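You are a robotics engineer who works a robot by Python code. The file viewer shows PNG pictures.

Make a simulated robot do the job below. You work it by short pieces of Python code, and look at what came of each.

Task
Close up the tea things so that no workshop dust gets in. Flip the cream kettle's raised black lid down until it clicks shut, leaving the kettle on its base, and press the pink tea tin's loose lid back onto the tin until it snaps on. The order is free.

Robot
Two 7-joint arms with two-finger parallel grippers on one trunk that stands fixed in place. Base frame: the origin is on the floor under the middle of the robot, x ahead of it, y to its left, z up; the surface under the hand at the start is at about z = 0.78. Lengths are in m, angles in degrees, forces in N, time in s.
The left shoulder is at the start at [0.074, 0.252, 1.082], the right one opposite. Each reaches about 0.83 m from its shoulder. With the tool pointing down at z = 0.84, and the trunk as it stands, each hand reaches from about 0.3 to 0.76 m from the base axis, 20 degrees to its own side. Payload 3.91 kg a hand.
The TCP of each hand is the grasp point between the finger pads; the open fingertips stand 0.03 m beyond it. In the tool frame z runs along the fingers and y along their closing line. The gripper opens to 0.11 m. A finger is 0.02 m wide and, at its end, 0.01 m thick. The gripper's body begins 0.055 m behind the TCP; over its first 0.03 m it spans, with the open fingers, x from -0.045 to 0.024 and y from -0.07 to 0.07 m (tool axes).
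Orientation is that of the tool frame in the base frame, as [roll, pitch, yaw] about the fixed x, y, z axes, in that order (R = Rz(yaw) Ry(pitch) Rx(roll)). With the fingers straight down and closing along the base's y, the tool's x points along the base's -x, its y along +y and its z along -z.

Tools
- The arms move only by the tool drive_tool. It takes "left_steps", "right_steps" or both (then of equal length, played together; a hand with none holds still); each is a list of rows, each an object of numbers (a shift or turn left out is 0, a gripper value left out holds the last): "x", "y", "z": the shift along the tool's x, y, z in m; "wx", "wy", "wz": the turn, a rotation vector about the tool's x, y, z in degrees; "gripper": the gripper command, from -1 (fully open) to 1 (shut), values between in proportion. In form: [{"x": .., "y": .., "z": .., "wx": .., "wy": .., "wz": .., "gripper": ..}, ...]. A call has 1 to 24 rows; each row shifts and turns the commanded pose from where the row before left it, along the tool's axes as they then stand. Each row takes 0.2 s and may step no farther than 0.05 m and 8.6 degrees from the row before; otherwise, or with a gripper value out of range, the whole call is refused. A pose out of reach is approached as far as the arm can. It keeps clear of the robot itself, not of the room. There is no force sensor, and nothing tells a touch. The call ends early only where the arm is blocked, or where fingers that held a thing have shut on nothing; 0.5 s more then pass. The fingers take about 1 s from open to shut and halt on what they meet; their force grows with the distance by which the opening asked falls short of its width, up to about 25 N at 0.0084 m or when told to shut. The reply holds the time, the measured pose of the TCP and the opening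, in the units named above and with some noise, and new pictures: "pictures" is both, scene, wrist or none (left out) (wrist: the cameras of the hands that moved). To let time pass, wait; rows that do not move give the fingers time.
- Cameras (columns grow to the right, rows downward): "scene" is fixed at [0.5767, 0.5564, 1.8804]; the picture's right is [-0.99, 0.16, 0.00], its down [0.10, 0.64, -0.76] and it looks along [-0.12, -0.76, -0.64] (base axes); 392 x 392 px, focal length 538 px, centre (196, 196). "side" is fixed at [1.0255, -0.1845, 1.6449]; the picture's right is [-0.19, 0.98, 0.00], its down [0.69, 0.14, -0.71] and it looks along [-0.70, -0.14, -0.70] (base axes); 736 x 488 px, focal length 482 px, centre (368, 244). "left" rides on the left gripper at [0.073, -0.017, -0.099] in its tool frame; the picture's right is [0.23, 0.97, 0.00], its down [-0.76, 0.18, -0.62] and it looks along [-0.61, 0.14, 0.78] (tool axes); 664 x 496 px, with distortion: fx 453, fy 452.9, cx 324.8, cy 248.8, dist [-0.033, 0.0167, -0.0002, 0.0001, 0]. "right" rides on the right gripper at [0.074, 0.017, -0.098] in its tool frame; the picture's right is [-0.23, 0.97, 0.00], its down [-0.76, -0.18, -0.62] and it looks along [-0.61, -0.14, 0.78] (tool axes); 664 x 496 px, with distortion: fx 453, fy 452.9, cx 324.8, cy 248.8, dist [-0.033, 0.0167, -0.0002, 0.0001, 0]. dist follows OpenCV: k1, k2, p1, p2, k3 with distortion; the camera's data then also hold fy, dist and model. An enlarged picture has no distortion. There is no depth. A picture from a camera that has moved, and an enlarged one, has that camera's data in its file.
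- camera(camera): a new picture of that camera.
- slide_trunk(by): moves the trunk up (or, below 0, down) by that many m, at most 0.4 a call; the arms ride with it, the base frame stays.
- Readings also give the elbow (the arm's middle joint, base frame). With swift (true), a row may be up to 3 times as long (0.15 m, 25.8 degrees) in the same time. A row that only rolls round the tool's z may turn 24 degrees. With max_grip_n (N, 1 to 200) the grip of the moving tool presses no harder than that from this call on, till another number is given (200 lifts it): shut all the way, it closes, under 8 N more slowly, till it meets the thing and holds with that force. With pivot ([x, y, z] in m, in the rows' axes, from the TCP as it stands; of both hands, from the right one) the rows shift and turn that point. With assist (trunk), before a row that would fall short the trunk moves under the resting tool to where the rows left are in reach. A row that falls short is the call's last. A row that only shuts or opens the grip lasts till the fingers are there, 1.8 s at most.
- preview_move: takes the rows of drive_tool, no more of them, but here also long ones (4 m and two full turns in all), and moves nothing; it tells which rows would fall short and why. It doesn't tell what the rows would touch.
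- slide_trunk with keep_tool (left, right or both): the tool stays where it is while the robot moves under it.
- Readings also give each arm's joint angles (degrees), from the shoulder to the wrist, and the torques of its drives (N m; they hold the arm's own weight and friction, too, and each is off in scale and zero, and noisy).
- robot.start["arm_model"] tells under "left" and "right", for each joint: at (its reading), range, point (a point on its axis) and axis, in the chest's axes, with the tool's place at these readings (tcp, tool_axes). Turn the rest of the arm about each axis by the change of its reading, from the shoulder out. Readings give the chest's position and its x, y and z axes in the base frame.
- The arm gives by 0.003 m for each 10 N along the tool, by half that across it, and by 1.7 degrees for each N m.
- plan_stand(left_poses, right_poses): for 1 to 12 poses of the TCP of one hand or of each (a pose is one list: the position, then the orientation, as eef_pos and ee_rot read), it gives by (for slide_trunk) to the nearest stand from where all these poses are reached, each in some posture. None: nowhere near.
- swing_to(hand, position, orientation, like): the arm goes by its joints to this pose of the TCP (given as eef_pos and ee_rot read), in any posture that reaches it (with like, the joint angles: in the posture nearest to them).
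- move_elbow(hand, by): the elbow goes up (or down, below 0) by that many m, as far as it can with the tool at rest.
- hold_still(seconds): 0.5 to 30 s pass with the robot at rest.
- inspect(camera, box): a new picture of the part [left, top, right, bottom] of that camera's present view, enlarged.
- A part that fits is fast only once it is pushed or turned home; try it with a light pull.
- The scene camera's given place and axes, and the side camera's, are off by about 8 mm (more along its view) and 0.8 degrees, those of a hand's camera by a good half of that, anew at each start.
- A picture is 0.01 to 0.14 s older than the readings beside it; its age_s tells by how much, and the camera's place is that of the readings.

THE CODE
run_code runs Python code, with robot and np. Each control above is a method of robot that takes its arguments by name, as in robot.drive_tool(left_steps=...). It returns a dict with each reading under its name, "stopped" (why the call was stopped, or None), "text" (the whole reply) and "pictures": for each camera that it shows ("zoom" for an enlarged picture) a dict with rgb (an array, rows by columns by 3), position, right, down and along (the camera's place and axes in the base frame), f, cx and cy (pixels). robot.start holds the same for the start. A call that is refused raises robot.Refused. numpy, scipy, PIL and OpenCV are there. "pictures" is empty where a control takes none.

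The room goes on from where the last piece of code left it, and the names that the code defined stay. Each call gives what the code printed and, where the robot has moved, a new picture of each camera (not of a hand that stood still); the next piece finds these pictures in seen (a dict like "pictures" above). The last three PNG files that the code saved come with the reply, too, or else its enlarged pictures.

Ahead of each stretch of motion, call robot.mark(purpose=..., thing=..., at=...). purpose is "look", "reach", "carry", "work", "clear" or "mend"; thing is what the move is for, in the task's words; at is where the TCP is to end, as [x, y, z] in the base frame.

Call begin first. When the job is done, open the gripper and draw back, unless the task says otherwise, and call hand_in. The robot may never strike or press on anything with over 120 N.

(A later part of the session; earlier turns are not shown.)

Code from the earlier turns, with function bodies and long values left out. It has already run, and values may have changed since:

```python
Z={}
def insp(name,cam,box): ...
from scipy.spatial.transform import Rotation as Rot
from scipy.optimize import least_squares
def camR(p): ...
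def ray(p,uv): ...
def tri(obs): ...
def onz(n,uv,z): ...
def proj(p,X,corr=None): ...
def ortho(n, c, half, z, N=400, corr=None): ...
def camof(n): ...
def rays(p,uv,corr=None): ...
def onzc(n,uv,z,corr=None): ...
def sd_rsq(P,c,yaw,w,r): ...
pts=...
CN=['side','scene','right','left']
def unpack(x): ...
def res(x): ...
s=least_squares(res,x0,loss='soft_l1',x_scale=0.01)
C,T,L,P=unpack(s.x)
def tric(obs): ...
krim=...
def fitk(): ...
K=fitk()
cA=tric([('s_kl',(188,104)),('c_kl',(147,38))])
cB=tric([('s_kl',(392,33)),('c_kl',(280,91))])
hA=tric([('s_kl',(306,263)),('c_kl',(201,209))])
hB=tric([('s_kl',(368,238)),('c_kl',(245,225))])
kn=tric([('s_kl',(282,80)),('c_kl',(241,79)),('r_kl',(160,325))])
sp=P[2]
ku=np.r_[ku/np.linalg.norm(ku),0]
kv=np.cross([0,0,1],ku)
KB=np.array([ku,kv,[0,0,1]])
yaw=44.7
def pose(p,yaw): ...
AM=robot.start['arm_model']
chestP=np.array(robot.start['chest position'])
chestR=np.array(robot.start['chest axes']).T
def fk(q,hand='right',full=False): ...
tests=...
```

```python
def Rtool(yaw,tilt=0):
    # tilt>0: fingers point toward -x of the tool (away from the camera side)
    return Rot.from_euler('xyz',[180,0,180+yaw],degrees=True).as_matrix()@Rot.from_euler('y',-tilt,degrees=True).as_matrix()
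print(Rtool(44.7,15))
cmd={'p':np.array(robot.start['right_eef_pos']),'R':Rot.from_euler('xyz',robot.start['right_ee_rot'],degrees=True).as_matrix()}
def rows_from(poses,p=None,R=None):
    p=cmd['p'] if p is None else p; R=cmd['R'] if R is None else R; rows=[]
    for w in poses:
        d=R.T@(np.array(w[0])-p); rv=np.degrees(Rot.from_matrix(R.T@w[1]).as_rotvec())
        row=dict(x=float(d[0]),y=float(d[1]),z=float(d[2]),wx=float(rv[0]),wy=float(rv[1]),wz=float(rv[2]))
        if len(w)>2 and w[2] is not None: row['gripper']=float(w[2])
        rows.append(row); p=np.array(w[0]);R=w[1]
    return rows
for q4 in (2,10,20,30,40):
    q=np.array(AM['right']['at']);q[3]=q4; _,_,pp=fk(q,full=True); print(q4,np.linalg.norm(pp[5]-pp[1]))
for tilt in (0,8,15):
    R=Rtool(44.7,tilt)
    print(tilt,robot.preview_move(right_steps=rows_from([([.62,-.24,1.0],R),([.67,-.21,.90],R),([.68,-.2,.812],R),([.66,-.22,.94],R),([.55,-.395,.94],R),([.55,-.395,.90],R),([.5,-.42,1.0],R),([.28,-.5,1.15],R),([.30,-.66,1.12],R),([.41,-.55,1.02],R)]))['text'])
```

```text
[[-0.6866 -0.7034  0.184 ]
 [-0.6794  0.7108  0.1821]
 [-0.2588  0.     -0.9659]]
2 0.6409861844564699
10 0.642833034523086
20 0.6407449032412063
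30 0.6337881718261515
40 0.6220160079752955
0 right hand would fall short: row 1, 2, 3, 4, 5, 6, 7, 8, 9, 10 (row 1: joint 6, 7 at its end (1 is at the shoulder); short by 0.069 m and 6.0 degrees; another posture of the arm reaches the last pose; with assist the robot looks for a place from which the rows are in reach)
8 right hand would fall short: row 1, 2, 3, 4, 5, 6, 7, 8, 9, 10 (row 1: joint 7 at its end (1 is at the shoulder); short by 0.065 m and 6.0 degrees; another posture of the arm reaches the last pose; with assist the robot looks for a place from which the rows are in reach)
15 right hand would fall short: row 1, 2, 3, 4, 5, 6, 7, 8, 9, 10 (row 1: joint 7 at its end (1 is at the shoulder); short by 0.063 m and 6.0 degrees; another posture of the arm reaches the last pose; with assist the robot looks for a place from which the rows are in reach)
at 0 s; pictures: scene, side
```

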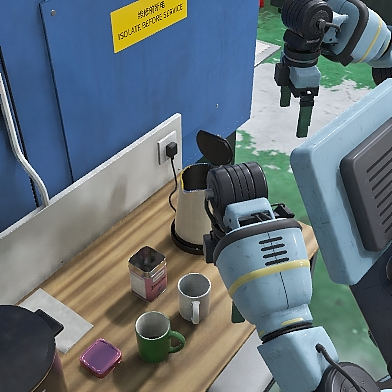

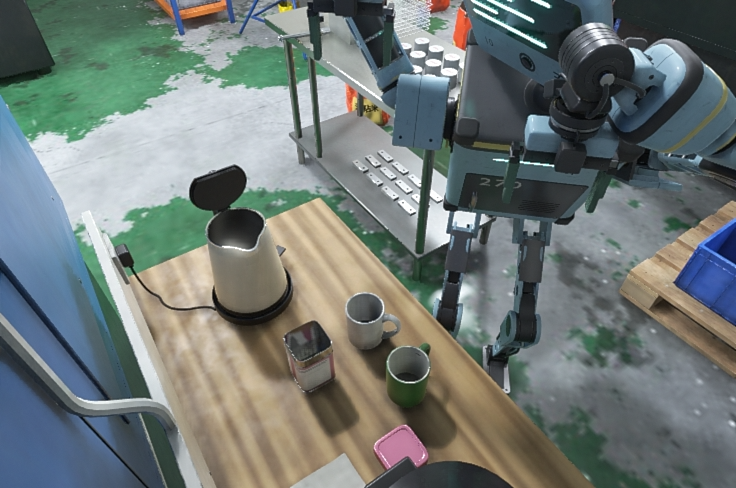

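```python
LIM=np.array(AM['right']['range'])
def ik(p,R,q0,w=1e-4,hand='right',qref=None):
    qref=np.array(q0 if qref is None else qref,float)
    def r(q):
        P_,R_=fk(q,hand); return np.r_[P_-p,0.3*Rot.from_matrix(R_.T@R).as_rotvec(),w*np.radians(q-qref)]
    f=least_squares(r,np.clip(q0,LIM[:,0]+1.01,LIM[:,1]-1.01),bounds=(LIM[:,0]+1,LIM[:,1]-1),max_nfev=60)
    return f.x,np.linalg.norm(f.fun[:6])
rng=np.random.default_rng(0)
def sols(p,R,n=25):
    out=[]
    for i in range(n):
        q,e=ik(np.array(p),R,rng.uniform(LIM[:,0],LIM[:,1]))
        if e<1e-3: out.append(np.r_[q,fk(q,full=True)[2][3]*100])
    out=np.array(out); 
    return out[np.lexsort((out[:,8],out[:,5]>0))] if len(out) else out
for k in ('lid','tin','k0'):
    print(k); print(np.round(sols(tests[k],Rtool(44.7,0))))
```

```text
lid
[[ 102.   11.  -56.   42.   56.  -95.  -21.   39.  -29.   99.]
 [ 102.   11.  -53.   42.   53.  -96.  -22.   39.  -29.   99.]
 [ 101.   11.  -52.   42.   52.  -96.  -22.   39.  -29.   99.]
 [  99.    8.  -42.   42.   42.  -99.  -25.   39.  -28.   98.]
 [ 130.  -17.  146.   42. -139.  -65.  -53.   40.  -17.  111.]
 [ 126.  -21.  128.   42. -122.  -70.  -58.   39.  -15.  109.]
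 [ 101.   11.  -53.   42. -128.   96.  158.   39.  -29.   99.]
 [ 128.    9. -135.   42.  -51.   68.  157.   41.  -28.  110.]
 [ 130.    7. -143.   42.  -42.   66.  155.   41.  -27.  111.]
 [ 130.  -17.  146.   42.   41.   65.  127.   40.  -17.  111.]
 [ 129.  -18.  142.   42.   45.   66.  125.   40.  -17.  111.]
 [ 127.  -21.  132.   42.   54.   69.  123.   39.  -16.  110.]
 [ 100.  -21.   48.   42.  129.   96.  124.   38.  -16.   99.]
 [ 102.  -22.   55.   42.  122.   94.  122.   38.  -15.  100.]]
tin
[[ -65.  122.  100.   88.   87.  -95.  -14.   28.  -52.  107.]
 [ 110.   57.  -72.   88.   84.  -98.  -15.   28.  -52.  105.]
 [ 143.   55. -121.   88.  103.  -78.  -16.   28.  -51.  115.]
 [ -20.  137.   27.   88.  123.  -61.  -23.   29.  -47.  122.]
 [ 144.  -20.  123.   88. -114.  -68. -102.   38.  -16.  119.]
 [  94.   52.  -47.   88. -108.  109.  163.   28.  -50.  100.]
 [  89.   49.  -40.   88. -113.  113.  161.   28.  -49.   98.]
 [ -25.  132.   38.   88.  -65.   68.  160.   28.  -49.  120.]
 [  89.   48.  -38.   88. -114.  114.  161.   29.  -49.   98.]
 [ -24.  133.   36.   88.  -64.   67.  160.   28.  -49.  120.]
 [ 157.   46. -146.   88.  -62.   65.  159.   28.  -48.  121.]
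 [ -17.  143.   19.   88.  -48.   56.  152.   29.  -44.  124.]
 [ -16.  144.   18.   88.  -47.   56.  151.   29.  -44.  125.]
 [ -16.  146.   15.   88.  -43.   54.  149.   30.  -43.  125.]
 [ 153.  -13.  137.   88.   51.   58.   85.   36.  -20.  124.]
 [ 152.  -14.  136.   88.   53.   59.   84.   37.  -19.  123.]
 [ 149.  -17.  130.   88.   59.   63.   81.   37.  -18.  122.]
 [  99.  -20.   56.   88.  114.  114.   78.   38.  -16.   98.]
 [ 141.  -22.  118.   88.   70.   72.   76.   38.  -15.  118.]]
k0
[[  69.  107.  -16.   85.  102. -114.  -55.    4.  -57.  117.]
 [  68.  108.  -17.   85.  104. -112.  -55.    4.  -57.  118.]
 [  65.  112.  -18.   85.  -72.  108.  124.    3.  -56.  119.]
 [  61.  117.  -20.   85.  -67.  103.  122.    3.  -55.  122.]
 [  55.  124.  -24.   85.  -59.   95.  118.    3.  -53.  126.]
 [ 137.   16.   64.   85.   75.  112.   27.   37.  -37.  118.]
 [ 142.   14.   70.   85.   70.  105.   29.   36.  -36.  121.]
 [ 150.   12.   77.   85.   62.   98.   33.   35.  -35.  125.]
 [ 151.   12.   77.   85.   61.   97.   33.   35.  -35.  125.]
 [ 151.   12.   78.   85.   61.   97.   33.   35.  -35.  125.]]
at 0 s; pictures: none, as the robot has not moved
```

```python
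def kp(u,v,z): return K[:3]*[1,1,0]+u*ku+v*kv+np.array([0,0,z])
Rk=Rtool(-45.8,0)
for tilt in (0,7,10):
    R=Rtool(-45.3,tilt); R2=Rtool(-47.3,tilt)
    print(tilt,robot.preview_move(right_steps=rows_from([(kp(-.11,.08,1.18),Rtool(-35)),(kp(-.125,0,1.09),Rk),(kp(-.04,0,1.11),Rk),(kp(.015,0,1.04),Rk),(kp(.04,0,1.11),Rk),([.55,-.39,1.05],R),([.65,-.215,.95],R),([.675,-.19,.87],R),([.682,-.193,.812],R),([.67,-.19,.89],R),([.64,-.24,.94],R),([.553,-.388,.94],R2),([.553,-.388,.90],R2),([.52,-.36,1.02],R2)]))['text'])
insp('r_f1','right',[70,160,200,260])
insp('r_f2','right',[460,85,590,185])
print(onzc('side0',[(420,275),(303,163)],0,C['side']))
```

```text
0 right hand would fall short: row 7, 8, 9, 10, 11 (row 7: joint 2 at its end (1 is at the shoulder); short by 0.046 m and 0.0 degrees; another posture of the arm reaches the last pose; with assist the robot looks for a place from which the rows are in reach)
7 right hand would fall short: row 7, 8, 9, 10, 11 (row 7: joint 2 at its end (1 is at the shoulder); short by 0.04 m and 0.0 degrees; another posture of the arm reaches the last pose; with assist the robot looks for a place from which the rows are in reach)
10 right hand would fall short: row 7, 8, 9, 10, 11 (row 7: joint 2 at its end (1 is at the shoulder); short by 0.038 m and 0.0 degrees; another posture of the arm reaches the last pose; with assist the robot looks for a place from which the rows are in reach)
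r_f1 {'position': array([ 0.1621, -0.3456,  1.4091]), 'right': array([ 0.2263,  0.9741, -0.0006]), 'down': array([ 0.7613, -0.1764,  0.6239]), 'along': array([ 0.6076, -0.1417, -0.7816]), 'f': 2234.1, 'cx': 1275.0, 'cy': 442.1, 'age_s': 0.022, 'rgb': (498, 664, 3)}
r_f2 {'position': array([ 0.1621, -0.3456,  1.4091]), 'right': array([ 0.2263,  0.9741, -0.0006]), 'down': array([ 0.7613, -0.1764,  0.6239]), 'along': array([ 0.6076, -0.1417, -0.7816]), 'f': 2217.6, 'cx': -657.0, 'cy': 811.5, 'age_s': 0.022, 'rgb': (498, 664, 3)}
[[-0.4392 -0.2284  0.    ]
 [-1.185  -0.9934  0.    ]]
at 0 s; pictures: scene, side, r_f1.png, r_f2.png
```

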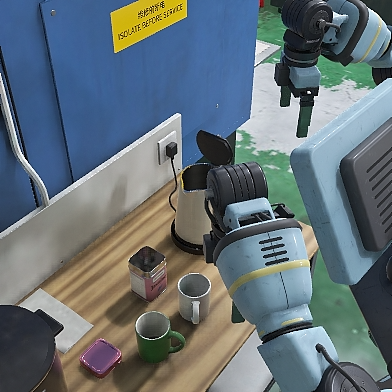

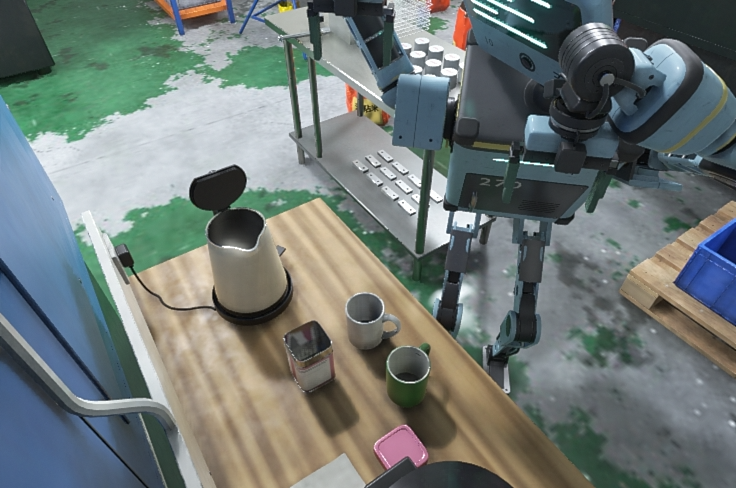

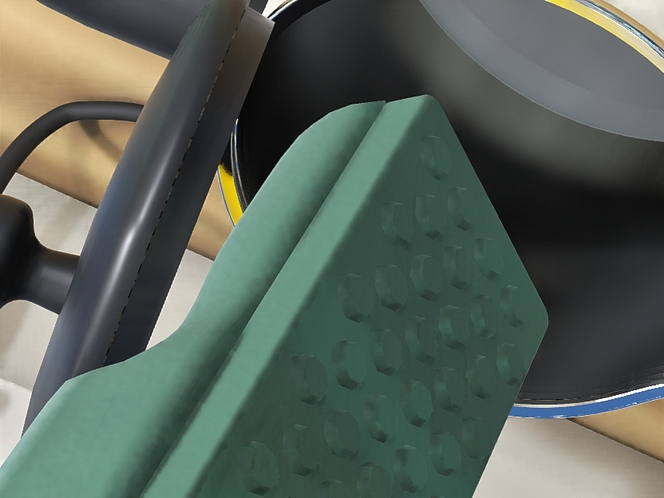

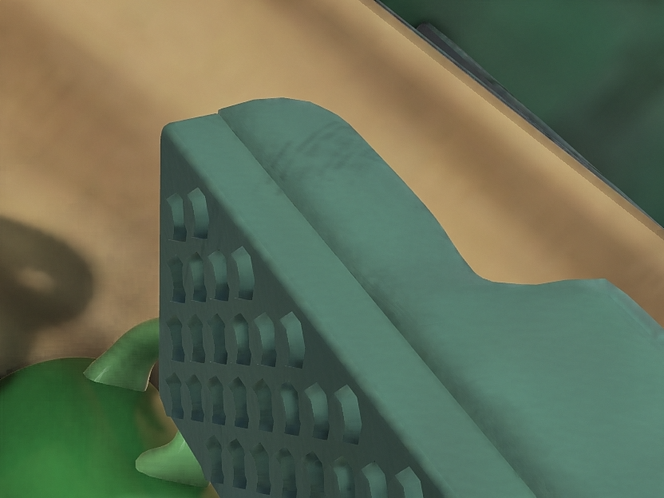

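```python
def poseR(p,R): return list(map(float,p))+list(map(float,Rot.from_matrix(R).as_euler('xyz',degrees=True)))
for tilt in (0,4,7,10):
    R=Rtool(-45.3,tilt)
    print(tilt,[robot.plan_stand(right_poses=[poseR(p,R)])['text'] for p in ([.65,-.215,.95],[.675,-.19,.87],[.682,-.193,.812],[.67,-.19,.90])])
def track(poses,q0,n=12,verbose=True):
    q=np.array(q0,float); p,R=fk(q)
    for p1,R1 in poses:
        rv=Rot.from_matrix(R.T@R1).as_rotvec()
        for t in np.linspace(0,1,n+1)[1:]:
            q,e=ik(p+(np.array(p1)-p)*t,R@Rot.from_rotvec(rv*t).as_matrix(),q,w=3e-3)
        p,R=np.array(p1),R1
        if verbose: print(np.round(p,3),np.round(q),round(e,4),np.round(fk(q,full=True)[2][3],2))
    return q
R=Rtool(-45.3,7)
route=[(kp(-.11,.08,1.18),Rtool(-35)),(kp(-.125,0,1.09),Rk),(kp(-.04,0,1.11),Rk),(kp(.015,0,1.04),Rk),(kp(.04,0,1.11),Rk),([.55,-.39,1.05],R),([.65,-.215,.95],R),([.682,-.193,.812],R)]
track(route,AM['right']['at'])
print(np.round(sols(kp(-.125,0,1.09),Rk,40)))
print(np.round(sols(kp(.015,0,1.04),Rk,40)))
```

```text
0 ['by: 0.0', 'by: -0.1', 'by: -0.2', 'by: -0.1']
4 ['by: 0.0', 'by: -0.1', 'by: -0.2', 'by: -0.1']
7 ['by: 0.0', 'by: -0.1', 'by: -0.2', 'by: -0.1']
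10 ['by: 0.0', 'by: -0.1', 'by: -0.2', 'by: -0.1']
[ 0.251 -0.595  1.18 ] [  67.  132.  -23.   94.  -55.  106. -157.] 0.0 [-0.03 -0.51  1.27]
[ 0.296 -0.663  1.09 ] [  61.  122.  -30.   87.  -62.   95. -153.] 0.0 [ 0.01 -0.54  1.24]
[ 0.357 -0.604  1.11 ] [  45.  123.  -13.   88.  -58.   95. -142.] 0.0 [ 0.06 -0.54  1.26]
[ 0.396 -0.565  1.04 ] [  36.  120.   -9.   96.  -61.   84. -133.] 0.0 [ 0.09 -0.54  1.25]
[ 0.414 -0.548  1.11 ] [  30.  126.    1.   89.  -54.   91. -135.] 0.0 [ 0.11 -0.52  1.28]
[ 0.55 -0.39  1.05] [   1.  145.   19.   88.  -48.   69. -117.] 0.0 [ 0.24 -0.43  1.31]
[ 0.65  -0.215  0.95 ] [-53. 146.  90.  78. -93.  91. -91.] 0.031 [ 0.36 -0.41  1.11]
[ 0.682 -0.193  0.812] [ -65.  146.   87.   77. -101.   76.  -90.] 0.0662 [ 0.36 -0.41  1.05]
[[  83.  106.  -29.   87.   99. -114.   34.    3.  -58.  115.]
 [  69.  115.  -28.   87.  110. -103.   31.    2.  -56.  120.]
 [  64.  119.  -29.   87.  113.  -99.   29.    1.  -55.  122.]
 [  52.  131.  -34.   87.  128.  -86.   22.    2.  -52.  128.]
 [ 131.   20.   63.   87.  -99. -114.  -65.   37.  -39.  115.]
 [ 138.   17.   68.   87. -106. -107.  -64.   37.  -38.  118.]
 [ 155.   13.   84.   87. -123.  -90.  -56.   33.  -36.  126.]
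 [ 164.   13.   92.   87. -133.  -82.  -50.   31.  -36.  130.]
 [  83.  106.  -29.   87.  -81.  114. -146.    3.  -58.  115.]
 [  83.  106.  -29.   87.  -81.  114. -146.    3.  -58.  115.]
 [  82.  106.  -29.   87.  -80.  113. -146.    3.  -58.  115.]
 [  74.  111.  -28.   87.  -75.  108. -148.    2.  -57.  118.]
 [  72.  113.  -27.   87.  -73.  106. -148.    2.  -57.  119.]
 [  62.  121.  -29.   87.  -64.   96. -152.    1.  -54.  123.]
 [  62.  121.  -29.   87.  -64.   96. -152.    1.  -54.  123.]
 [  53.  129.  -33.   87.  -54.   88. -157.    2.  -52.  128.]
 [  48.  134.  -36.   87.  -47.   83. -161.    3.  -50.  130.]
 [  45.  137.  -38.   87.  -42.   79. -165.    4.  -49.  131.]
 [ 131.   20.   63.   87.   81.  114.  115.   37.  -39.  115.]
 [ 150.   14.   79.   87.   62.   94.  121.   35.  -36.  124.]]
[[ 150.   87.  -95.   96.   94. -114.   56.   12.  -58.  110.]
 [   8.   94.   45.   96.   96. -111.   55.   11.  -58.  111.]
 [  27.   96.   24.   96.   99. -108.   55.   10.  -58.  113.]
 [  34.   99.   13.   96.  101. -105.   54.   10.  -58.  115.]
 [  38.  111.   -2.   96.  111.  -93.   51.    9.  -56.  120.]
 [  36.  121.  -10.   96.  121.  -83.   46.    9.  -54.  125.]
 [  24.  146.  -27.   96.  151.  -63.   25.   13.  -45.  135.]
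 [ 122.    1.   66.   96.  -94. -114.  -52.   41.  -28.  110.]
 [ 122.    1.   66.   96.  -94. -114.  -52.   41.  -28.  110.]
 [ 122.    1.   66.   96.  -94. -114.  -52.   41.  -28.  110.]
 [ 165.   -1.  110.   96. -134.  -72.  -34.   32.  -28.  131.]
 [ 127.   -1.   70.   96.  -98. -109.  -52.   40.  -28.  113.]
 [ -30.   93.   85.   96.  -86.  114. -124.   12.  -58.  110.]
 [ -30.   93.   85.   96.  -86.  114. -124.   12.  -58.  110.]
 [ -29.   93.   84.   96.  -86.  114. -124.   12.  -58.  110.]
 [ 150.   87.  -95.   96.  -86.  114. -124.   12.  -58.  110.]
 [ 150.   87.  -95.   96.  -86.  114. -124.   12.  -58.  110.]
 [ 158.   87. -103.   96.  -85.  114. -124.   11.  -58.  110.]
 [ 162.   87. -107.   96.  -85.  113. -124.   11.  -58.  111.]
 [ 165.   87. -111.   96.  -85.  113. -125.   11.  -58.  111.]
 [   2.   94.   51.   96.  -84.  112. -125.   11.  -58.  111.]
 [  24.   96.   27.   96.  -82.  109. -125.   11.  -58.  113.]
 [  31.   98.   18.   96.  -80.  107. -125.   10.  -58.  114.]
 [  38.  109.   -0.   96.  -70.   95. -129.    9.  -57.  119.]
 [  38.  112.   -3.   96.  -67.   92. -130.    9.  -56.  121.]
 [ 122.    1.   66.   96.   86.  114.  128.   41.  -28.  110.]
 [ 163.   -1.  109.   96.   48.   73.  145.   33.  -27.  130.]]
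at 0 s; pictures: scene, side
```

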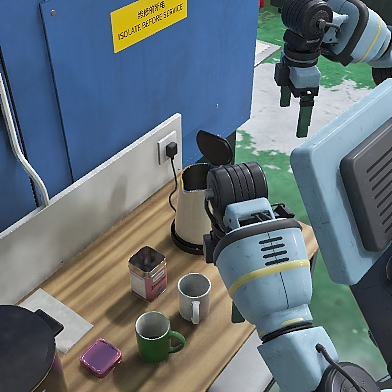

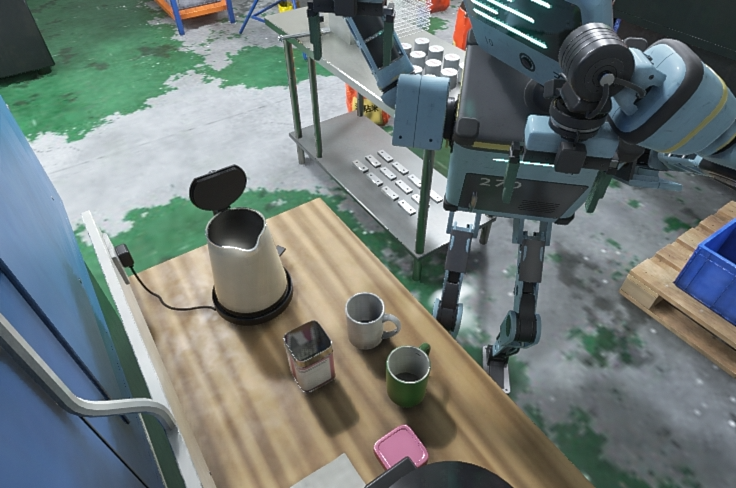

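```python
R=Rtool(-45.3,7)
print(robot.preview_move(right_steps=rows_from([([.65,-.215,.95],R),([.682,-.193,.812],R)]))['text'])
pl=np.array(robot.start['left_eef_pos']);Rl=Rot.from_euler('xyz',robot.start['left_ee_rot'],degrees=True).as_matrix()
for tilt in (0,7):
    Rm=Rtool(45.3,tilt)
    print(robot.preview_move(left_steps=rows_from([([.55,.2,1.05],Rm),([.65,.215,.95],Rm),([.675,.19,.87],Rm),([.682,.193,.812],Rm),([.69,.193,.812],Rm),([.70,.193,.812],Rm),([.71,.193,.812],Rm),([.72,.193,.812],Rm),([.73,.193,.812],Rm)],pl,Rl))['text'])
print(np.round(sols([.64,-.22,.97],R,40)))
```

```text
right hand would fall short: row 1, 2 (row 1: joint 2 at its end (1 is at the shoulder); short by 0.046 m and 4.0 degrees; another posture of the arm reaches the last pose; with assist the robot looks for a place from which the rows are in reach)
left hand would fall short: row 8, 9 (row 8: the arm is stretched; short by 0.011 m and 0.0 degrees; the last pose is in reach with the trunk moved by -0.1 m; with assist the robot looks for a place from which the rows are in reach)
left hand would fall short: row 9 (row 9: the arm is stretched; short by 0.006 m and 0.0 degrees; the last pose is in reach with the trunk moved by -0.05 m; with assist the robot looks for a place from which the rows are in reach)
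[[ 131.   29.  -95.   70.   91.  -93.   87.   38.  -39.  114.]
 [ 126.   29.  -84.   70.   84.  -98.   86.   38.  -39.  111.]
 [ 125.   28.  -82.   70.   83. -100.   86.   38.  -38.  111.]
 [ 135.   28. -102.   70.   97.  -89.   86.   37.  -38.  115.]
 [ 110.   23.  -55.   70.   61. -114.   81.   39.  -36.  104.]
 [ 110.   23.  -55.   70.   61. -114.   81.   39.  -36.  104.]
 [ 129.   29.  -90.   71.  -92.   96.  -93.   38.  -39.  112.]
 [ 131.   29.  -94.   71.  -89.   93.  -93.   38.  -39.  113.]
 [ 119.   27.  -72.   71. -105.  105.  -95.   38.  -38.  108.]
 [ 111.   24.  -57.   71. -117.  113.  -98.   39.  -37.  105.]
 [ 110.   23.  -55.   71. -119.  114.  -99.   39.  -36.  104.]]
at 0 s; pictures: scene, side
```

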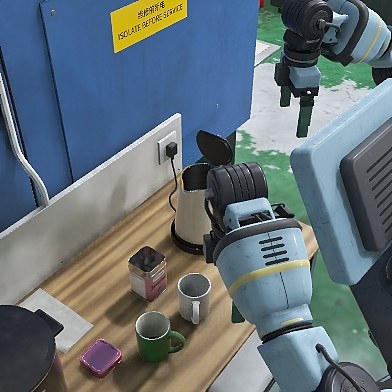

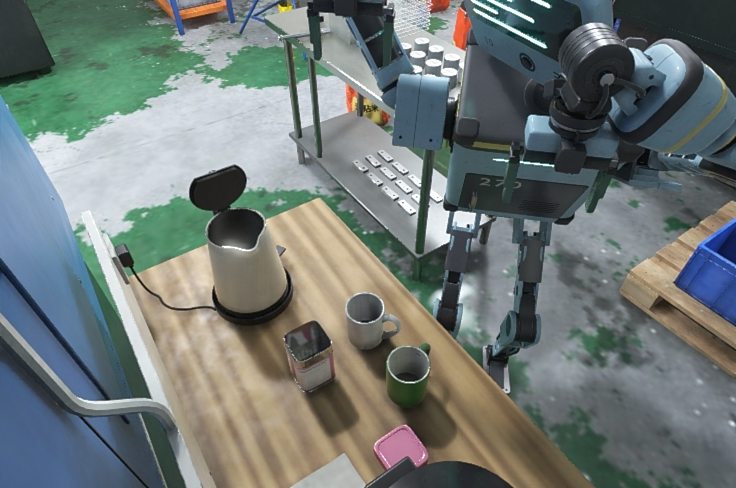

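```python
def simswing(qa,qb):
    for t in np.linspace(0,1,11):
        q=np.array(qa)*(1-t)+np.array(qb)*t; p,R_,pp=fk(q,full=True)
        print(round(t,1),np.round(p,3),np.round(R_[:,2],2),'elbow',np.round(pp[3],2),'wrist',np.round(pp[5],2))
simswing([30,126,1,89,-54,91,-135],[119,27,-72,71,-105,105,-95])
print()
simswing(AM['right']['at'],[119,27,-72,71,-105,105,-95])
```

```text
0.0 [ 0.412 -0.547  1.108] [-0.01  0.   -1.  ] elbow [ 0.11 -0.52  1.28] wrist [ 0.41 -0.55  1.3 ]
0.1 [ 0.39  -0.591  1.071] [ 0.03  0.09 -1.  ] elbow [ 0.08 -0.55  1.23] wrist [ 0.39 -0.61  1.26]
0.2 [ 0.383 -0.612  1.021] [ 0.04  0.18 -0.98] elbow [ 0.08 -0.57  1.17] wrist [ 0.37 -0.65  1.21]
0.3 [ 0.393 -0.61   0.967] [ 0.04  0.26 -0.96] elbow [ 0.09 -0.58  1.12] wrist [ 0.39 -0.66  1.15]
0.4 [ 0.419 -0.585  0.919] [ 0.02  0.33 -0.94] elbow [ 0.12 -0.58  1.07] wrist [ 0.42 -0.65  1.1 ]
0.5 [ 0.458 -0.543  0.885] [-0.02  0.37 -0.93] elbow [ 0.16 -0.57  1.03] wrist [ 0.46 -0.61  1.06]
0.6 [ 0.503 -0.486  0.868] [-0.05  0.36 -0.93] elbow [ 0.21 -0.55  1.01] wrist [ 0.51 -0.55  1.04]
0.7 [ 0.547 -0.421  0.87 ] [-0.08  0.31 -0.95] elbow [ 0.26 -0.52  1.  ] wrist [ 0.56 -0.48  1.05]
0.8 [ 0.587 -0.352  0.89 ] [-0.07  0.21 -0.97] elbow [ 0.31 -0.48  1.01] wrist [ 0.6  -0.39  1.07]
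0.9 [ 0.618 -0.282  0.924] [-0.02  0.07 -1.  ] elbow [ 0.35 -0.43  1.04] wrist [ 0.62 -0.3   1.11]
1.0 [ 0.639 -0.215  0.971] [ 0.09 -0.09 -0.99] elbow [ 0.38 -0.38  1.08] wrist [ 0.62 -0.2   1.16]

0.0 [ 0.235 -0.363  1.31 ] [ 0. -0. -1.] elbow [-0.02 -0.44  1.34] wrist [ 0.23 -0.36  1.5 ]
0.1 [ 0.245 -0.442  1.286] [ 0.1   0.14 -0.99] elbow [-0.02 -0.49  1.29] wrist [ 0.23 -0.47  1.47]
0.2 [ 0.267 -0.505  1.241] [ 0.16  0.26 -0.95] elbow [-0.01 -0.54  1.24] wrist [ 0.24 -0.55  1.42]
0.3 [ 0.303 -0.545  1.181] [ 0.18  0.36 -0.92] elbow [ 0.02 -0.57  1.18] wrist [ 0.27 -0.61  1.36]
0.4 [ 0.352 -0.558  1.117] [ 0.16  0.43 -0.89] elbow [ 0.06 -0.58  1.13] wrist [ 0.32 -0.64  1.29]
0.5 [ 0.409 -0.542  1.058] [ 0.1   0.46 -0.88] elbow [ 0.12 -0.58  1.08] wrist [ 0.39 -0.63  1.23]
0.6 [ 0.47  -0.501  1.01 ] [ 0.04  0.45 -0.89] elbow [ 0.18 -0.57  1.06] wrist [ 0.46 -0.59  1.18]
0.7 [ 0.526 -0.441  0.978] [-0.02  0.39 -0.92] elbow [ 0.24 -0.54  1.04] wrist [ 0.53 -0.51  1.15]
0.8 [ 0.574 -0.37   0.961] [-0.04  0.27 -0.96] elbow [ 0.3  -0.49  1.04] wrist [ 0.58 -0.42  1.14]
0.9 [ 0.612 -0.293  0.959] [-0.01  0.1  -0.99] elbow [ 0.35 -0.44  1.06] wrist [ 0.61 -0.31  1.15]
1.0 [ 0.639 -0.215  0.971] [ 0.09 -0.09 -0.99] elbow [ 0.38 -0.38  1.08] wrist [ 0.62 -0.2   1.16]
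at 0 s; pictures: none, as the robot has not moved
```

```python
R=Rtool(-45.3,7); R2=Rtool(-47.3,7)
def tipto(p,R): return np.array(p)-0.03*R[:,2]
def mkroute(kt,kyaw=-45.8,v=0.0):
    Rk=Rtool(kyaw,kt); Ra=Rtool(kyaw*.8,kt*.8)
    return [(tipto(kp(-.12,.08,1.14),Ra),Ra),(tipto(kp(-.12,v,1.065),Rk),Rk),(tipto(kp(-.04,v,1.08),Rk),Rk),(tipto(kp(.015,v,1.02),Rk),Rk),(tipto(kp(.04,v+.01,1.06),Rk),Rk),(tipto(kp(.15,v+.03,1.04),Rk),Rk),([.64,-.22,.97],R),([.675,-.19,.87],R),([.682,-.193,.812],R),([.67,-.19,.89],R),([.64,-.24,.94],R),([.553,-.388,.94],R2),([.553,-.388,.90],R2),([.52,-.36,1.02],R2)]
for kt in (20,30,40,50,60):
    rt=mkroute(kt)
    print(kt,robot.preview_move(right_steps=rows_from(rt))['text'])
    if kt in(30,50): track(rt[:9],AM['right']['at'])
```

```text
20 right hand would fall short: row 7, 8, 9, 10, 11 (row 7: joint 2 at its end (1 is at the shoulder); short by 0.027 m and 1.0 degrees; another posture of the arm reaches the last pose; with assist the robot looks for a place from which the rows are in reach)
30 every row is in reach
[ 0.234 -0.595  1.167] [  91.  134.  -33.  113.  -68.   91. -150.] 0.0 [-0.11 -0.5   1.21]
[ 0.289 -0.649  1.091] [  89.  128.  -46.  114.  -85.   75. -138.] 0.0 [-0.08 -0.53  1.2 ]
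[ 0.346 -0.593  1.106] [  78.  120.  -29.  116.  -87.   82. -125.] 0.0 [-0.02 -0.55  1.21]
[ 0.386 -0.554  1.046] [  70.  113.  -27.  122.  -96.   80. -112.] 0.0 [ 0.02 -0.56  1.19]
[ 0.397 -0.53   1.086] [  60.  110.  -10.  120.  -93.   88. -111.] 0.0 [ 0.05 -0.57  1.19]
[ 0.461 -0.439  1.066] [ 23. 124.  18. 120. -88.  76. -93.] 0.0 [ 0.13 -0.52  1.27]
[ 0.64 -0.22  0.97] [-51. 146.  90.  78. -92.  93. -91.] 0.0233 [ 0.36 -0.41  1.12]
[ 0.675 -0.19   0.87 ] [-62. 146.  90.  79. -99.  82. -90.] 0.0592 [ 0.37 -0.41  1.07]
[ 0.682 -0.193  0.812] [ -65.  146.   87.   77. -101.   76.  -90.] 0.0662 [ 0.36 -0.41  1.05]
40 every row is in reach
50 every row is in reach
[ 0.228 -0.591  1.163] [ 105.  138.  -39.  124.  -78.   80. -147.] 0.0 [-0.14 -0.49  1.17]
[ 0.283 -0.643  1.084] [ 105.  133.  -59.  129. -107.   64. -127.] 0.0 [-0.12 -0.51  1.15]
[ 0.341 -0.587  1.099] [  98.  120.  -46.  132. -111.   77. -114.] 0.0 [-0.06 -0.55  1.16]
[ 0.38  -0.549  1.039] [  93.  111.  -51.  137. -123.   80. -101.] 0.0 [-0.   -0.57  1.14]
[ 0.391 -0.524  1.079] [  94.  102.  -40.  136. -119.   93. -103.] 0.0 [ 0.04 -0.58  1.13]
[ 0.456 -0.433  1.059] [ 110.   75.  -57.  134. -129.  114.  -94.] 0.0 [ 0.19 -0.57  1.08]
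[ 0.64 -0.22  0.97] [ 117.   27.  -68.   71. -108.  107.  -95.] 0.0 [ 0.38 -0.38  1.07]
[ 0.675 -0.19   0.87 ] [ 110.   18.  -72.   57. -114.   96.  -99.] 0.0 [ 0.39 -0.33  1.03]
[ 0.682 -0.193  0.812] [ 106.   16.  -73.   52. -116.   89. -102.] 0.0 [ 0.39 -0.32  1.01]
60 every row is in reach
at 0 s; pictures: scene, side
```

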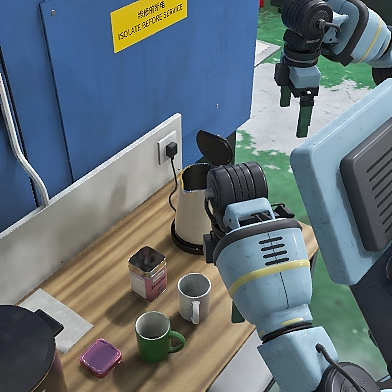

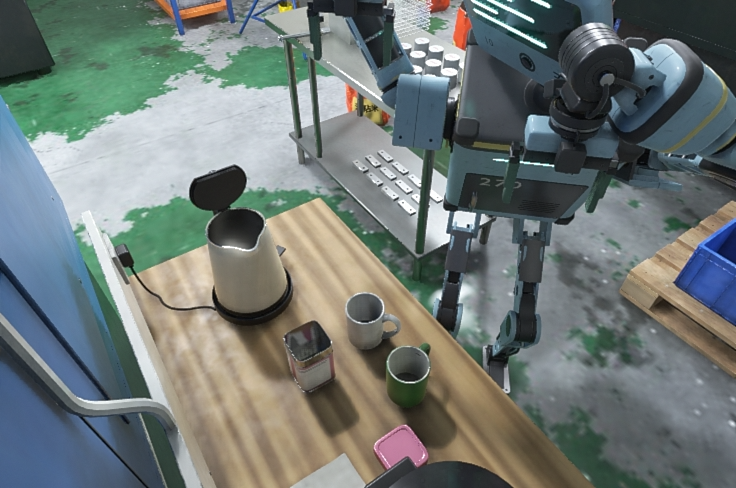

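```python
from scipy.special import comb
def bez(P,t):
    P=np.array(P,float);n=len(P)-1;t=np.atleast_1d(t)
    return sum(comb(n,i)*(t**i*(1-t)**(n-i))[:,None]*P[i] for i in range(n+1))
def ease(n,a=.3):
    t=(np.arange(n)+.5)/n; v=np.minimum(1,np.minimum(t,1-t)/a); v=np.sin(v*np.pi/2); return np.cumsum(v)/v.sum()
def curve(ctrl,R1,n,g=None,rspan=(0,1),p0=None,R0=None,a=.3):
    p0=cmd['p'] if p0 is None else p0; R0=cmd['R'] if R0 is None else R0
    Pc=[p0]+list(ctrl); tt=np.linspace(0,1,400); B=bez(Pc,tt); sl=np.r_[0,np.cumsum(np.linalg.norm(np.diff(B,axis=0),axis=1))]
    rv=Rot.from_matrix(R0.T@R1).as_rotvec(); out=[]
    for s_ in ease(n,a):
        t=np.interp(s_*sl[-1],sl,tt) if sl[-1]>1e-9 else s_
        f=np.clip((s_-rspan[0])/(rspan[1]-rspan[0]),0,1)
        out.append((bez(Pc,t)[0],R0@Rot.from_rotvec(rv*f).as_matrix(),g(s_) if callable(g) else g))
    return out
LOG=[]
def meas(r): return np.array(r['right_eef_pos']),Rot.from_euler('xyz',r['right_ee_rot'],degrees=True).as_matrix()
def go(poses,**kw):
    r=robot.drive_tool(right_steps=rows_from(poses),**kw)
    cmd['p']=np.array(poses[-1][0]);cmd['R']=poses[-1][1]; LOG.append(r)
    p,Rm=meas(r)
    print('stopped:',r['stopped'],'| cmd',cmd['p'],'meas',p,'err mm',np.round((p-cmd['p'])*1000,1),'rot err',np.round(np.degrees(Rot.from_matrix(cmd['R'].T@Rm).as_rotvec()),2))
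    print('width',r['right_gripper_width'],'q',r['right_joint angles'],'tau',r['right_joint torques'],'elbow',r['right_elbow'],'chest',r['chest position'])
    return r
def chk(poses):
    rr=rows_from(poses); print(len(rr),'max step',max(np.linalg.norm([a['x'],a['y'],a['z']]) for a in rr),'max turn',max(np.linalg.norm([a['wx'],a['wy'],a['wz']]) for a in rr))
Rk=Rtool(-45.8,35); EDGE=np.array([.009,0,.0295])
def edgeto(p): return np.array(p)-Rk@EDGE
pre=edgeto(kp(-.122,0,1.066))
leg=curve([edgeto(kp(-.13,.07,1.19)),pre],Rk,14,g=1.0)
chk(leg)
rest=[(edgeto(kp(-.05,0,1.085)),Rk),(edgeto(kp(.015,0,1.025)),Rk),(edgeto(kp(.04,.015,1.06)),Rk),(edgeto(kp(.15,.04,1.04)),Rk)]+mkroute(35)[6:]
txt=robot.preview_move(right_steps=rows_from(leg[1::2]+rest))['text']; print(txt)
if 'every row' in txt:
    robot.mark(purpose='reach',thing="the cream kettle's raised black lid",at=[float(a) for a in pre])
    r=go(leg)
```

```text
14 max step 0.03459787580988364 max turn 5.198544463473185
every row is in reach
stopped: None | cmd [ 0.2912 -0.6539  1.0953] meas [ 0.2906 -0.6535  1.0942] err mm [-0.6  0.4 -1.1] rot err [ 0.29 -0.   -0.16]
width 0.0001 q [96.3, 126.7, -48.7, 116.1, -91.2, 75.9, -136.7] tau [-0.92, 6.35, 7.69, -2.53, -0.33, -0.39, -0.05] elbow [-0.0829, -0.5317, 1.1778] chest [0.0563, -0.0002, 1.0933]
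at 3 s; pictures: scene, right, side
```

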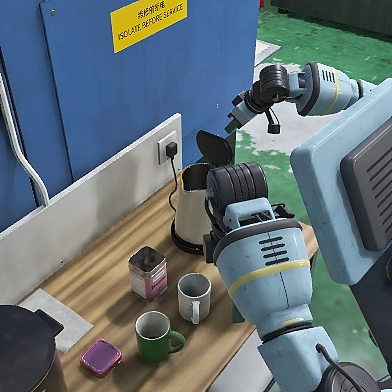

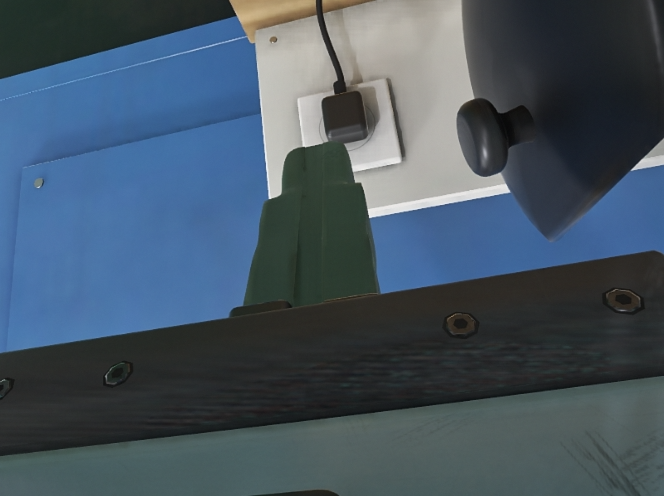

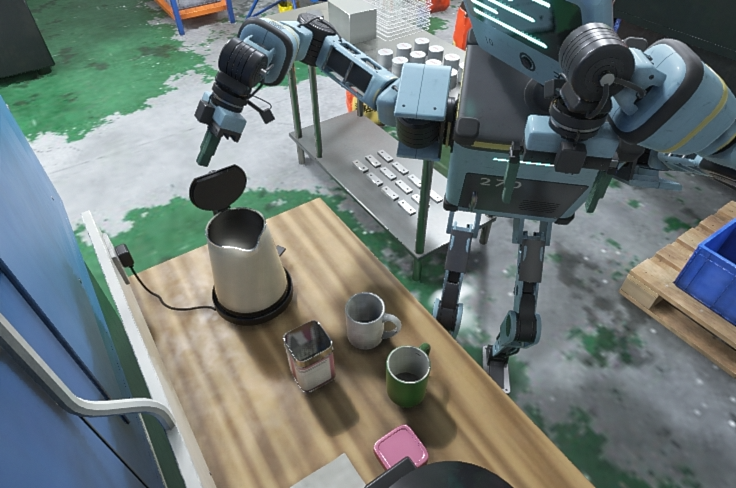

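```python
Z['right1']=seen['right']; POSE={'0':(np.array(robot.start['right_eef_pos']),Rot.from_euler('xyz',robot.start['right_ee_rot'],degrees=True).as_matrix()),'1':meas(r)}
insp('s_k1','side',[170,95,290,215])
insp('c_k1','scene',[190,85,285,175])
insp('r_k1','right',[260,30,580,250])
```

```text
s_k1 {'position': array([ 1.0255, -0.1845,  1.6449]), 'right': array([-0.1924,  0.9813,  0.    ]), 'down': array([ 0.6915,  0.1356, -0.7096]), 'along': array([-0.6963, -0.1365, -0.7046]), 'f': 1959.3, 'cx': 929.2, 'cy': 605.9, 'age_s': 0.021, 'rgb': (488, 736, 3)}
c_k1 {'position': array([0.5767, 0.5564, 1.8804]), 'right': array([-0.9875,  0.1575,  0.    ]), 'down': array([ 0.1015,  0.6365, -0.7646]), 'along': array([-0.1205, -0.755 , -0.6445]), 'f': 2222.0, 'cx': 24.8, 'cy': 468.3, 'age_s': 0.044, 'rgb': (392, 392, 3)}
r_k1 {'position': array([ 0.2202, -0.559 ,  1.1316]), 'right': array([0.8274, 0.5472, 0.1259]), 'down': array([ 0.0621, -0.312 ,  0.9481]), 'along': array([ 0.5581, -0.7766, -0.2922]), 'f': 928.9, 'cx': 133.8, 'cy': 474.9, 'age_s': 0.038, 'rgb': (498, 664, 3)}
at 3 s; pictures: s_k1.png, c_k1.png, r_k1.png
```

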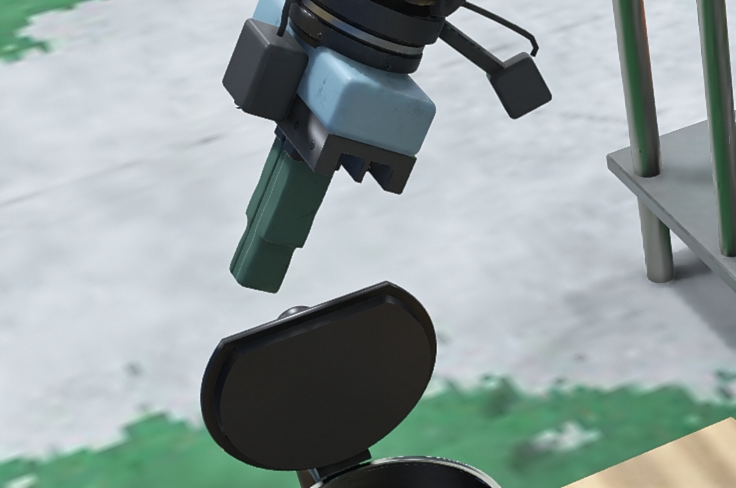

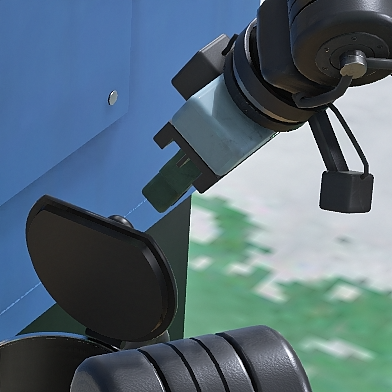

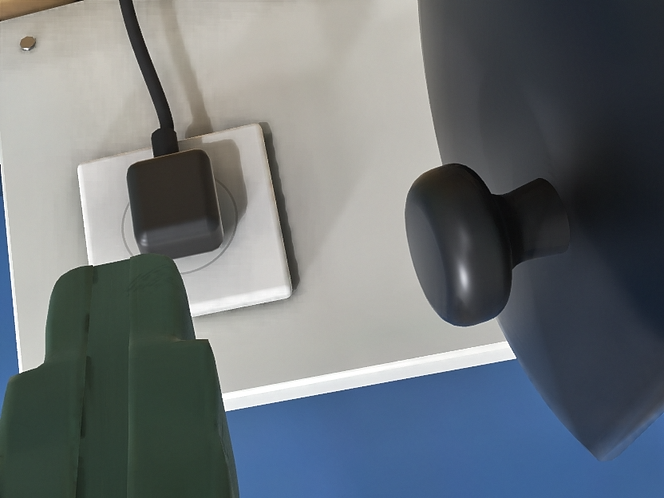

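```python
pts.update({'screw':[('r_k1',(28,43)),('r_kl',(15,207)),('c_kl',(32,244))],
'knob':[('r_k1',(459,245)),('r_kl',(160,325)),('s_kl',(282,84)),('c_kl',(241,82))],
'cA':[('r_k1',(602,460)),('s_kl',(188,102)),('c_kl',(148,36))]})
pn=list(pts)
# finger parameters: half width, tip z, pad thickness
def fingerobs(F):
    hx,tz,t=F
    return [('r_f1','0',(428,95),(hx,-.055,tz),.0004),('r_f1','0',(548,322),(-hx,-.055,tz),.0005),('r_f2','0',(163,126),(hx,.055,tz),.0004),('r_f2','0',(162,402),(-hx,.055,tz),.0006),
    ('r_f1','0',(384,101),(hx,-.055-t,tz),.0004),('r_f2','0',(219,112),(hx,.055+t,tz),.0004),('r_k1','1',(92,265),(hx,-t,tz),.0004),('r_k1','1',(131,257),(hx,t,tz),.0004),
    ('s_k1','1',(253.5,280),(0,0,tz),.001),('c_k1','1',(151.5,201.5),(0,0,tz),.0012),
    ('s_rg','0',(174,360),(0,-.060,tz),.0015),('s_rg','0',(594,394),(0,.060,tz),.0015),('c_rg','0',(187,368),(0,.060,tz),.0015),('c_rg','0',(142,285),(0,-.060,tz),.0015)]
def res2(x):
    r=list(res(x[:-3])); C,_,_,_=unpack(x[:-3]); F=x[-3:]
    r+=[(F[0]-.0095)/.0007,(F[1]-.0297)/.002,(F[2]-.003)/.002]
    for n,k,uv,pt,sg in fingerobs(F):
        X=POSE[k][0]+POSE[k][1]@np.array(pt); o,d=rays(Z[n],uv,C[camof(n)]); r+=list(np.cross(d[0],X-o)/sg)
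    return np.array(r)
x0=np.r_[s.x[:38],np.ravel([tric(pts[k])[0] for k in pn]),.0095,.03,.003]
s2=least_squares(res2,x0,loss='soft_l1',x_scale=0.01); C,T,L,P=unpack(s2.x[:-3])
for c in CN: print(c,C[c][:3]*1000,np.degrees(C[c][3:]))
print('F',s2.x[-3:]);print('tin',T,np.degrees(T[3])); print('lid',L,np.degrees(L[3])); PP=dict(zip(pn,P)); print(PP); print(np.sqrt(np.mean(s2.fun**2)),np.round(np.linalg.norm(s2.fun[-42:].reshape(-1,3),axis=1),1))
print(np.sqrt(np.diag(np.linalg.inv(s2.jac.T@s2.jac)))[24:38])
K2=fitk()
def tok(X): return KB@(np.array(X)-K[:3]*[1,1,0])
print('rim',tok(K2[:3]),'knob',tok(PP['knob']),'spout',tok(PP['spout']))
for nm,ob in {'hA':[('s_kl',(306,263)),('c_kl',(201,209))],'hB':[('s_kl',(368,238)),('c_kl',(245,225))],'cA':pts['cA'],'cB':[('s_kl',(392,33)),('c_kl',(280,91))],'stem':[('r_k1',(556,215)),('r_kl',(238,352))],'ktop':[('r_k1',(425,250)),('r_kl',(130,316))]}.items():
    X,e=tric(ob); print(nm,tok(X),e)
print('edge',tok(POSE['1'][0]+POSE['1'][1]@EDGE))
```

```text
side [-1.4703  5.9642 -3.202 ] [-0.0423  0.237   0.4592]
scene [-5.4468  5.7358  9.8807] [ 0.4663 -0.0906 -0.1824]
right [ 2.6222  4.9293 -1.0771] [ 0.3116  0.0648 -0.424 ]
left [ 1.5515 -1.5976 -0.851 ] [0.1688 0.1175 0.175 ]
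F [0.0098 0.03   0.0032]
tin [ 0.5573 -0.3887  0.8915  0.7459  0.0725  0.0138  0.7801  0.0748] 42.73522779341574
lid [ 0.6865 -0.1934  0.795   0.7813  0.0611  0.0107] 44.76641475189988
{'paperA': array([ 0.7022, -0.2921,  0.7793]), 'paperB': array([ 0.7704, -0.2214,  0.7808]), 'spout': array([ 0.445 , -0.5181,  0.9926]), 'gm': array([ 0.5607, -0.2003,  0.8715]), 'wm': array([ 0.4505, -0.3018,  0.8726]), 'poth': array([ 0.7492, -0.1814,  0.9297]), 'screw': array([ 0.4149, -0.8682,  0.8009]), 'knob': array([ 0.3352, -0.6266,  1.0714]), 'cA': array([ 0.381 , -0.6387,  1.0961])}
0.6592717854095996 [0.7 0.2 1.3 0.3 0.2 1.1 2.3 2.4 1.5 3.3 1.7 1.5 0.4 0.9]
[0.0016 0.0013 0.0022 0.0085 0.0004 0.0007 0.0026 0.0015 0.0023 0.0017 0.0029 0.0095 0.0004 0.0008]
rim [ 0.3875 -0.5743  0.9908  0.0602] 0.0031130716880724205
rim [ 0.0026 -0.0005  0.9908] knob [-0.0714 -0.0015  1.0714] spout [ 0.083  -0.0003  0.9926]
hA [-0.0578 -0.015   0.9956] [0.0004 0.0004]
hB [-0.0585  0.0122  0.9964] [0.0001 0.0001]
cA [-0.047  -0.0421  1.0961] [0.0004 0.0004 0.0002]
cB [-0.0454  0.0386  1.0967] [0.0001 0.0001]
stem [-0.0563 -0.0037  1.0668] [0.0007 0.0007]
ktop [-0.0761 -0.0039  1.0689] [0.0001 0.0001]
edge [-0.1223  0.0007  1.0649]
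at 3 s; pictures: none, as the robot has not moved
```

```python
def polyposes(Pts,R1,n,g=None,a=.25):
    B=np.vstack([cmd['p'],Pts]); sl=np.r_[0,np.cumsum(np.linalg.norm(np.diff(B,axis=0),axis=1))]
    rv=Rot.from_matrix(cmd['R'].T@R1).as_rotvec()
    return [(np.array([np.interp(s_*sl[-1],sl,B[:,i]) for i in range(3)]),cmd['R']@Rot.from_rotvec(rv*s_).as_matrix(),g) for s_ in ease(n,a)]
arc=[]
for f in np.linspace(0,1,40):
    th=np.radians(80-76*f); a_=.067+.009*f; n_=.030
    arc.append(edgeto(kp(-.061+a_*np.cos(th)-n_*np.sin(th)-.009,-.002,.995+a_*np.sin(th)+n_*np.cos(th)+.0008)))
leg=polyposes(np.array(arc),Rk,14); chk(leg); print(tok(leg[-1][0]+Rk@EDGE))
robot.mark(purpose='work',thing="the cream kettle's raised black lid",at=[float(a) for a in leg[-1][0]])
r=go(leg); POSE['2']=meas(r)
insp('s_k2','side',[180,150,300,270])
insp('c_k2','scene',[160,120,250,210])
insp('r_k2','right',[140,0,520,290])
```

```text
14 max step 0.012252180030735577 max turn 7.90874935248027e-15
[ 0.0037 -0.002   1.031 ]
stopped: None | cmd [ 0.3827 -0.5677  1.0604] meas [ 0.3823 -0.5691  1.0592] err mm [-0.4 -1.4 -1.2] rot err [ 0.29 -0.   -0.16]
width 0.0001 q [81.7, 110.4, -34.5, 123.0, -101.3, 83.1, -114.2] tau [3.61, 9.38, 6.98, -1.89, -0.61, -0.38, 0.02] elbow [0.0114, -0.5699, 1.1635] chest [0.0565, -0.0003, 1.0924]
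s_k2 {'position': array([ 1.0255, -0.1845,  1.6449]), 'right': array([-0.1924,  0.9813,  0.    ]), 'down': array([ 0.6915,  0.1356, -0.7096]), 'along': array([-0.6963, -0.1365, -0.7046]), 'f': 1959.3, 'cx': 888.5, 'cy': 382.3, 'age_s': 0.036, 'rgb': (488, 736, 3)}
c_k2 {'position': array([0.5767, 0.5564, 1.8804]), 'right': array([-0.9875,  0.1575,  0.    ]), 'down': array([ 0.1015,  0.6365, -0.7646]), 'along': array([-0.1205, -0.755 , -0.6445]), 'f': 2345.5, 'cx': 156.8, 'cy': 331.0, 'age_s': 0.025, 'rgb': (392, 392, 3)}
r_k2 {'position': array([ 0.3127, -0.4734,  1.0981]), 'right': array([0.8275, 0.5474, 0.1254]), 'down': array([ 0.0625, -0.3118,  0.9481]), 'along': array([ 0.558 , -0.7767, -0.2922]), 'f': 768.9, 'cx': 323.0, 'cy': 427.4, 'age_s': 0.019, 'rgb': (498, 664, 3)}
at 6 s; pictures: scene, right, side, s_k2.png, c_k2.png, r_k2.png
```

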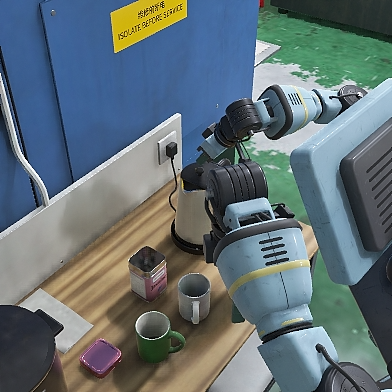

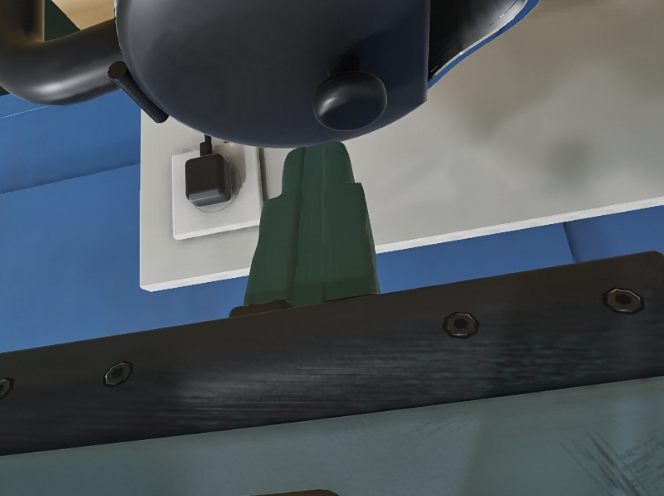

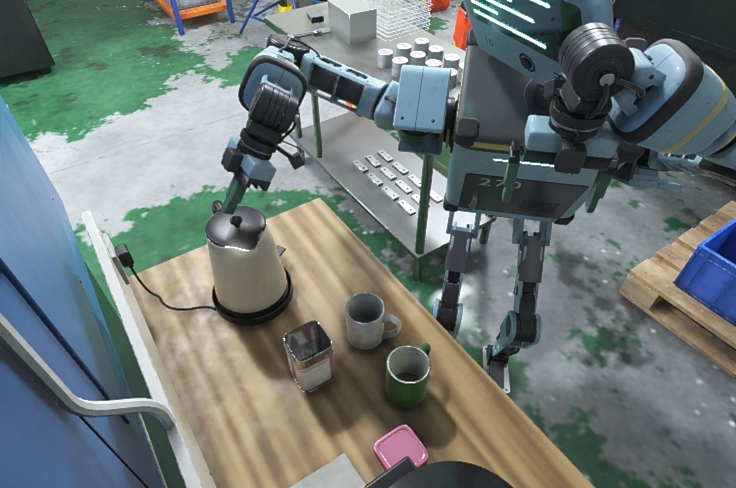

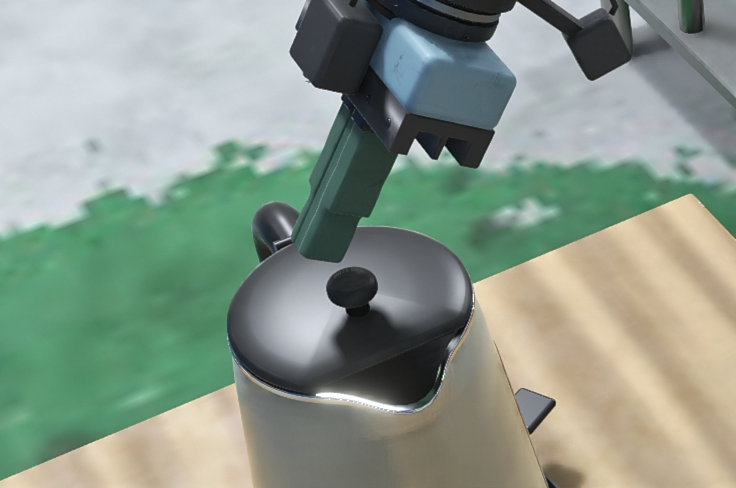

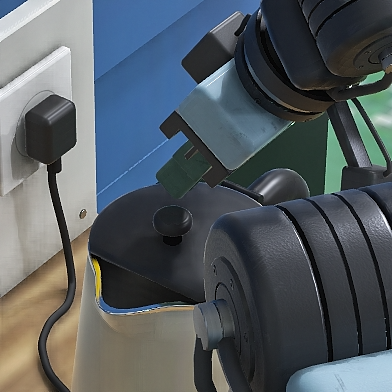

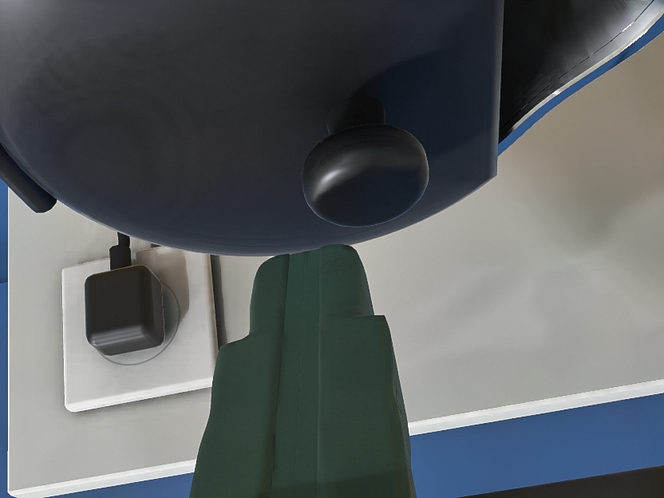

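```python
Z['right2']=seen['right']
for nm,ob in {'knob':[('s_k2',(352,287)),('c_k2',(173,221)),('r_k2',(366,176))],'cA':[('s_k2',(309,394)),('c_k2',(91,253)),('r_k2',(497,176))]}.items():
    X,e=tric(ob); print(nm,tok(X),e)
insp('s_k2b','side',[200,200,280,260])
insp('c_k2b','scene',[172,150,227,205])
```

```text
knob [ 0.0161 -0.0002  1.0177] [0.0008 0.001  0.0007]
cA [ 0.0466 -0.0402  0.9949] [0.0014 0.0019 0.0024]
s_k2b {'position': array([ 1.0255, -0.1845,  1.6449]), 'right': array([-0.1924,  0.9813,  0.    ]), 'down': array([ 0.6915,  0.1356, -0.7096]), 'along': array([-0.6963, -0.1365, -0.7046]), 'f': 3918.6, 'cx': 1409.1, 'cy': 357.9, 'age_s': 0.036, 'rgb': (488, 736, 3)}
c_k2b {'position': array([0.5767, 0.5564, 1.8804]), 'right': array([-0.9875,  0.1575,  0.    ]), 'down': array([ 0.1015,  0.6365, -0.7646]), 'along': array([-0.1205, -0.755 , -0.6445]), 'f': 3838.1, 'cx': 171.1, 'cy': 327.9, 'age_s': 0.025, 'rgb': (392, 392, 3)}
at 6 s; pictures: s_k2b.png, c_k2b.png
```

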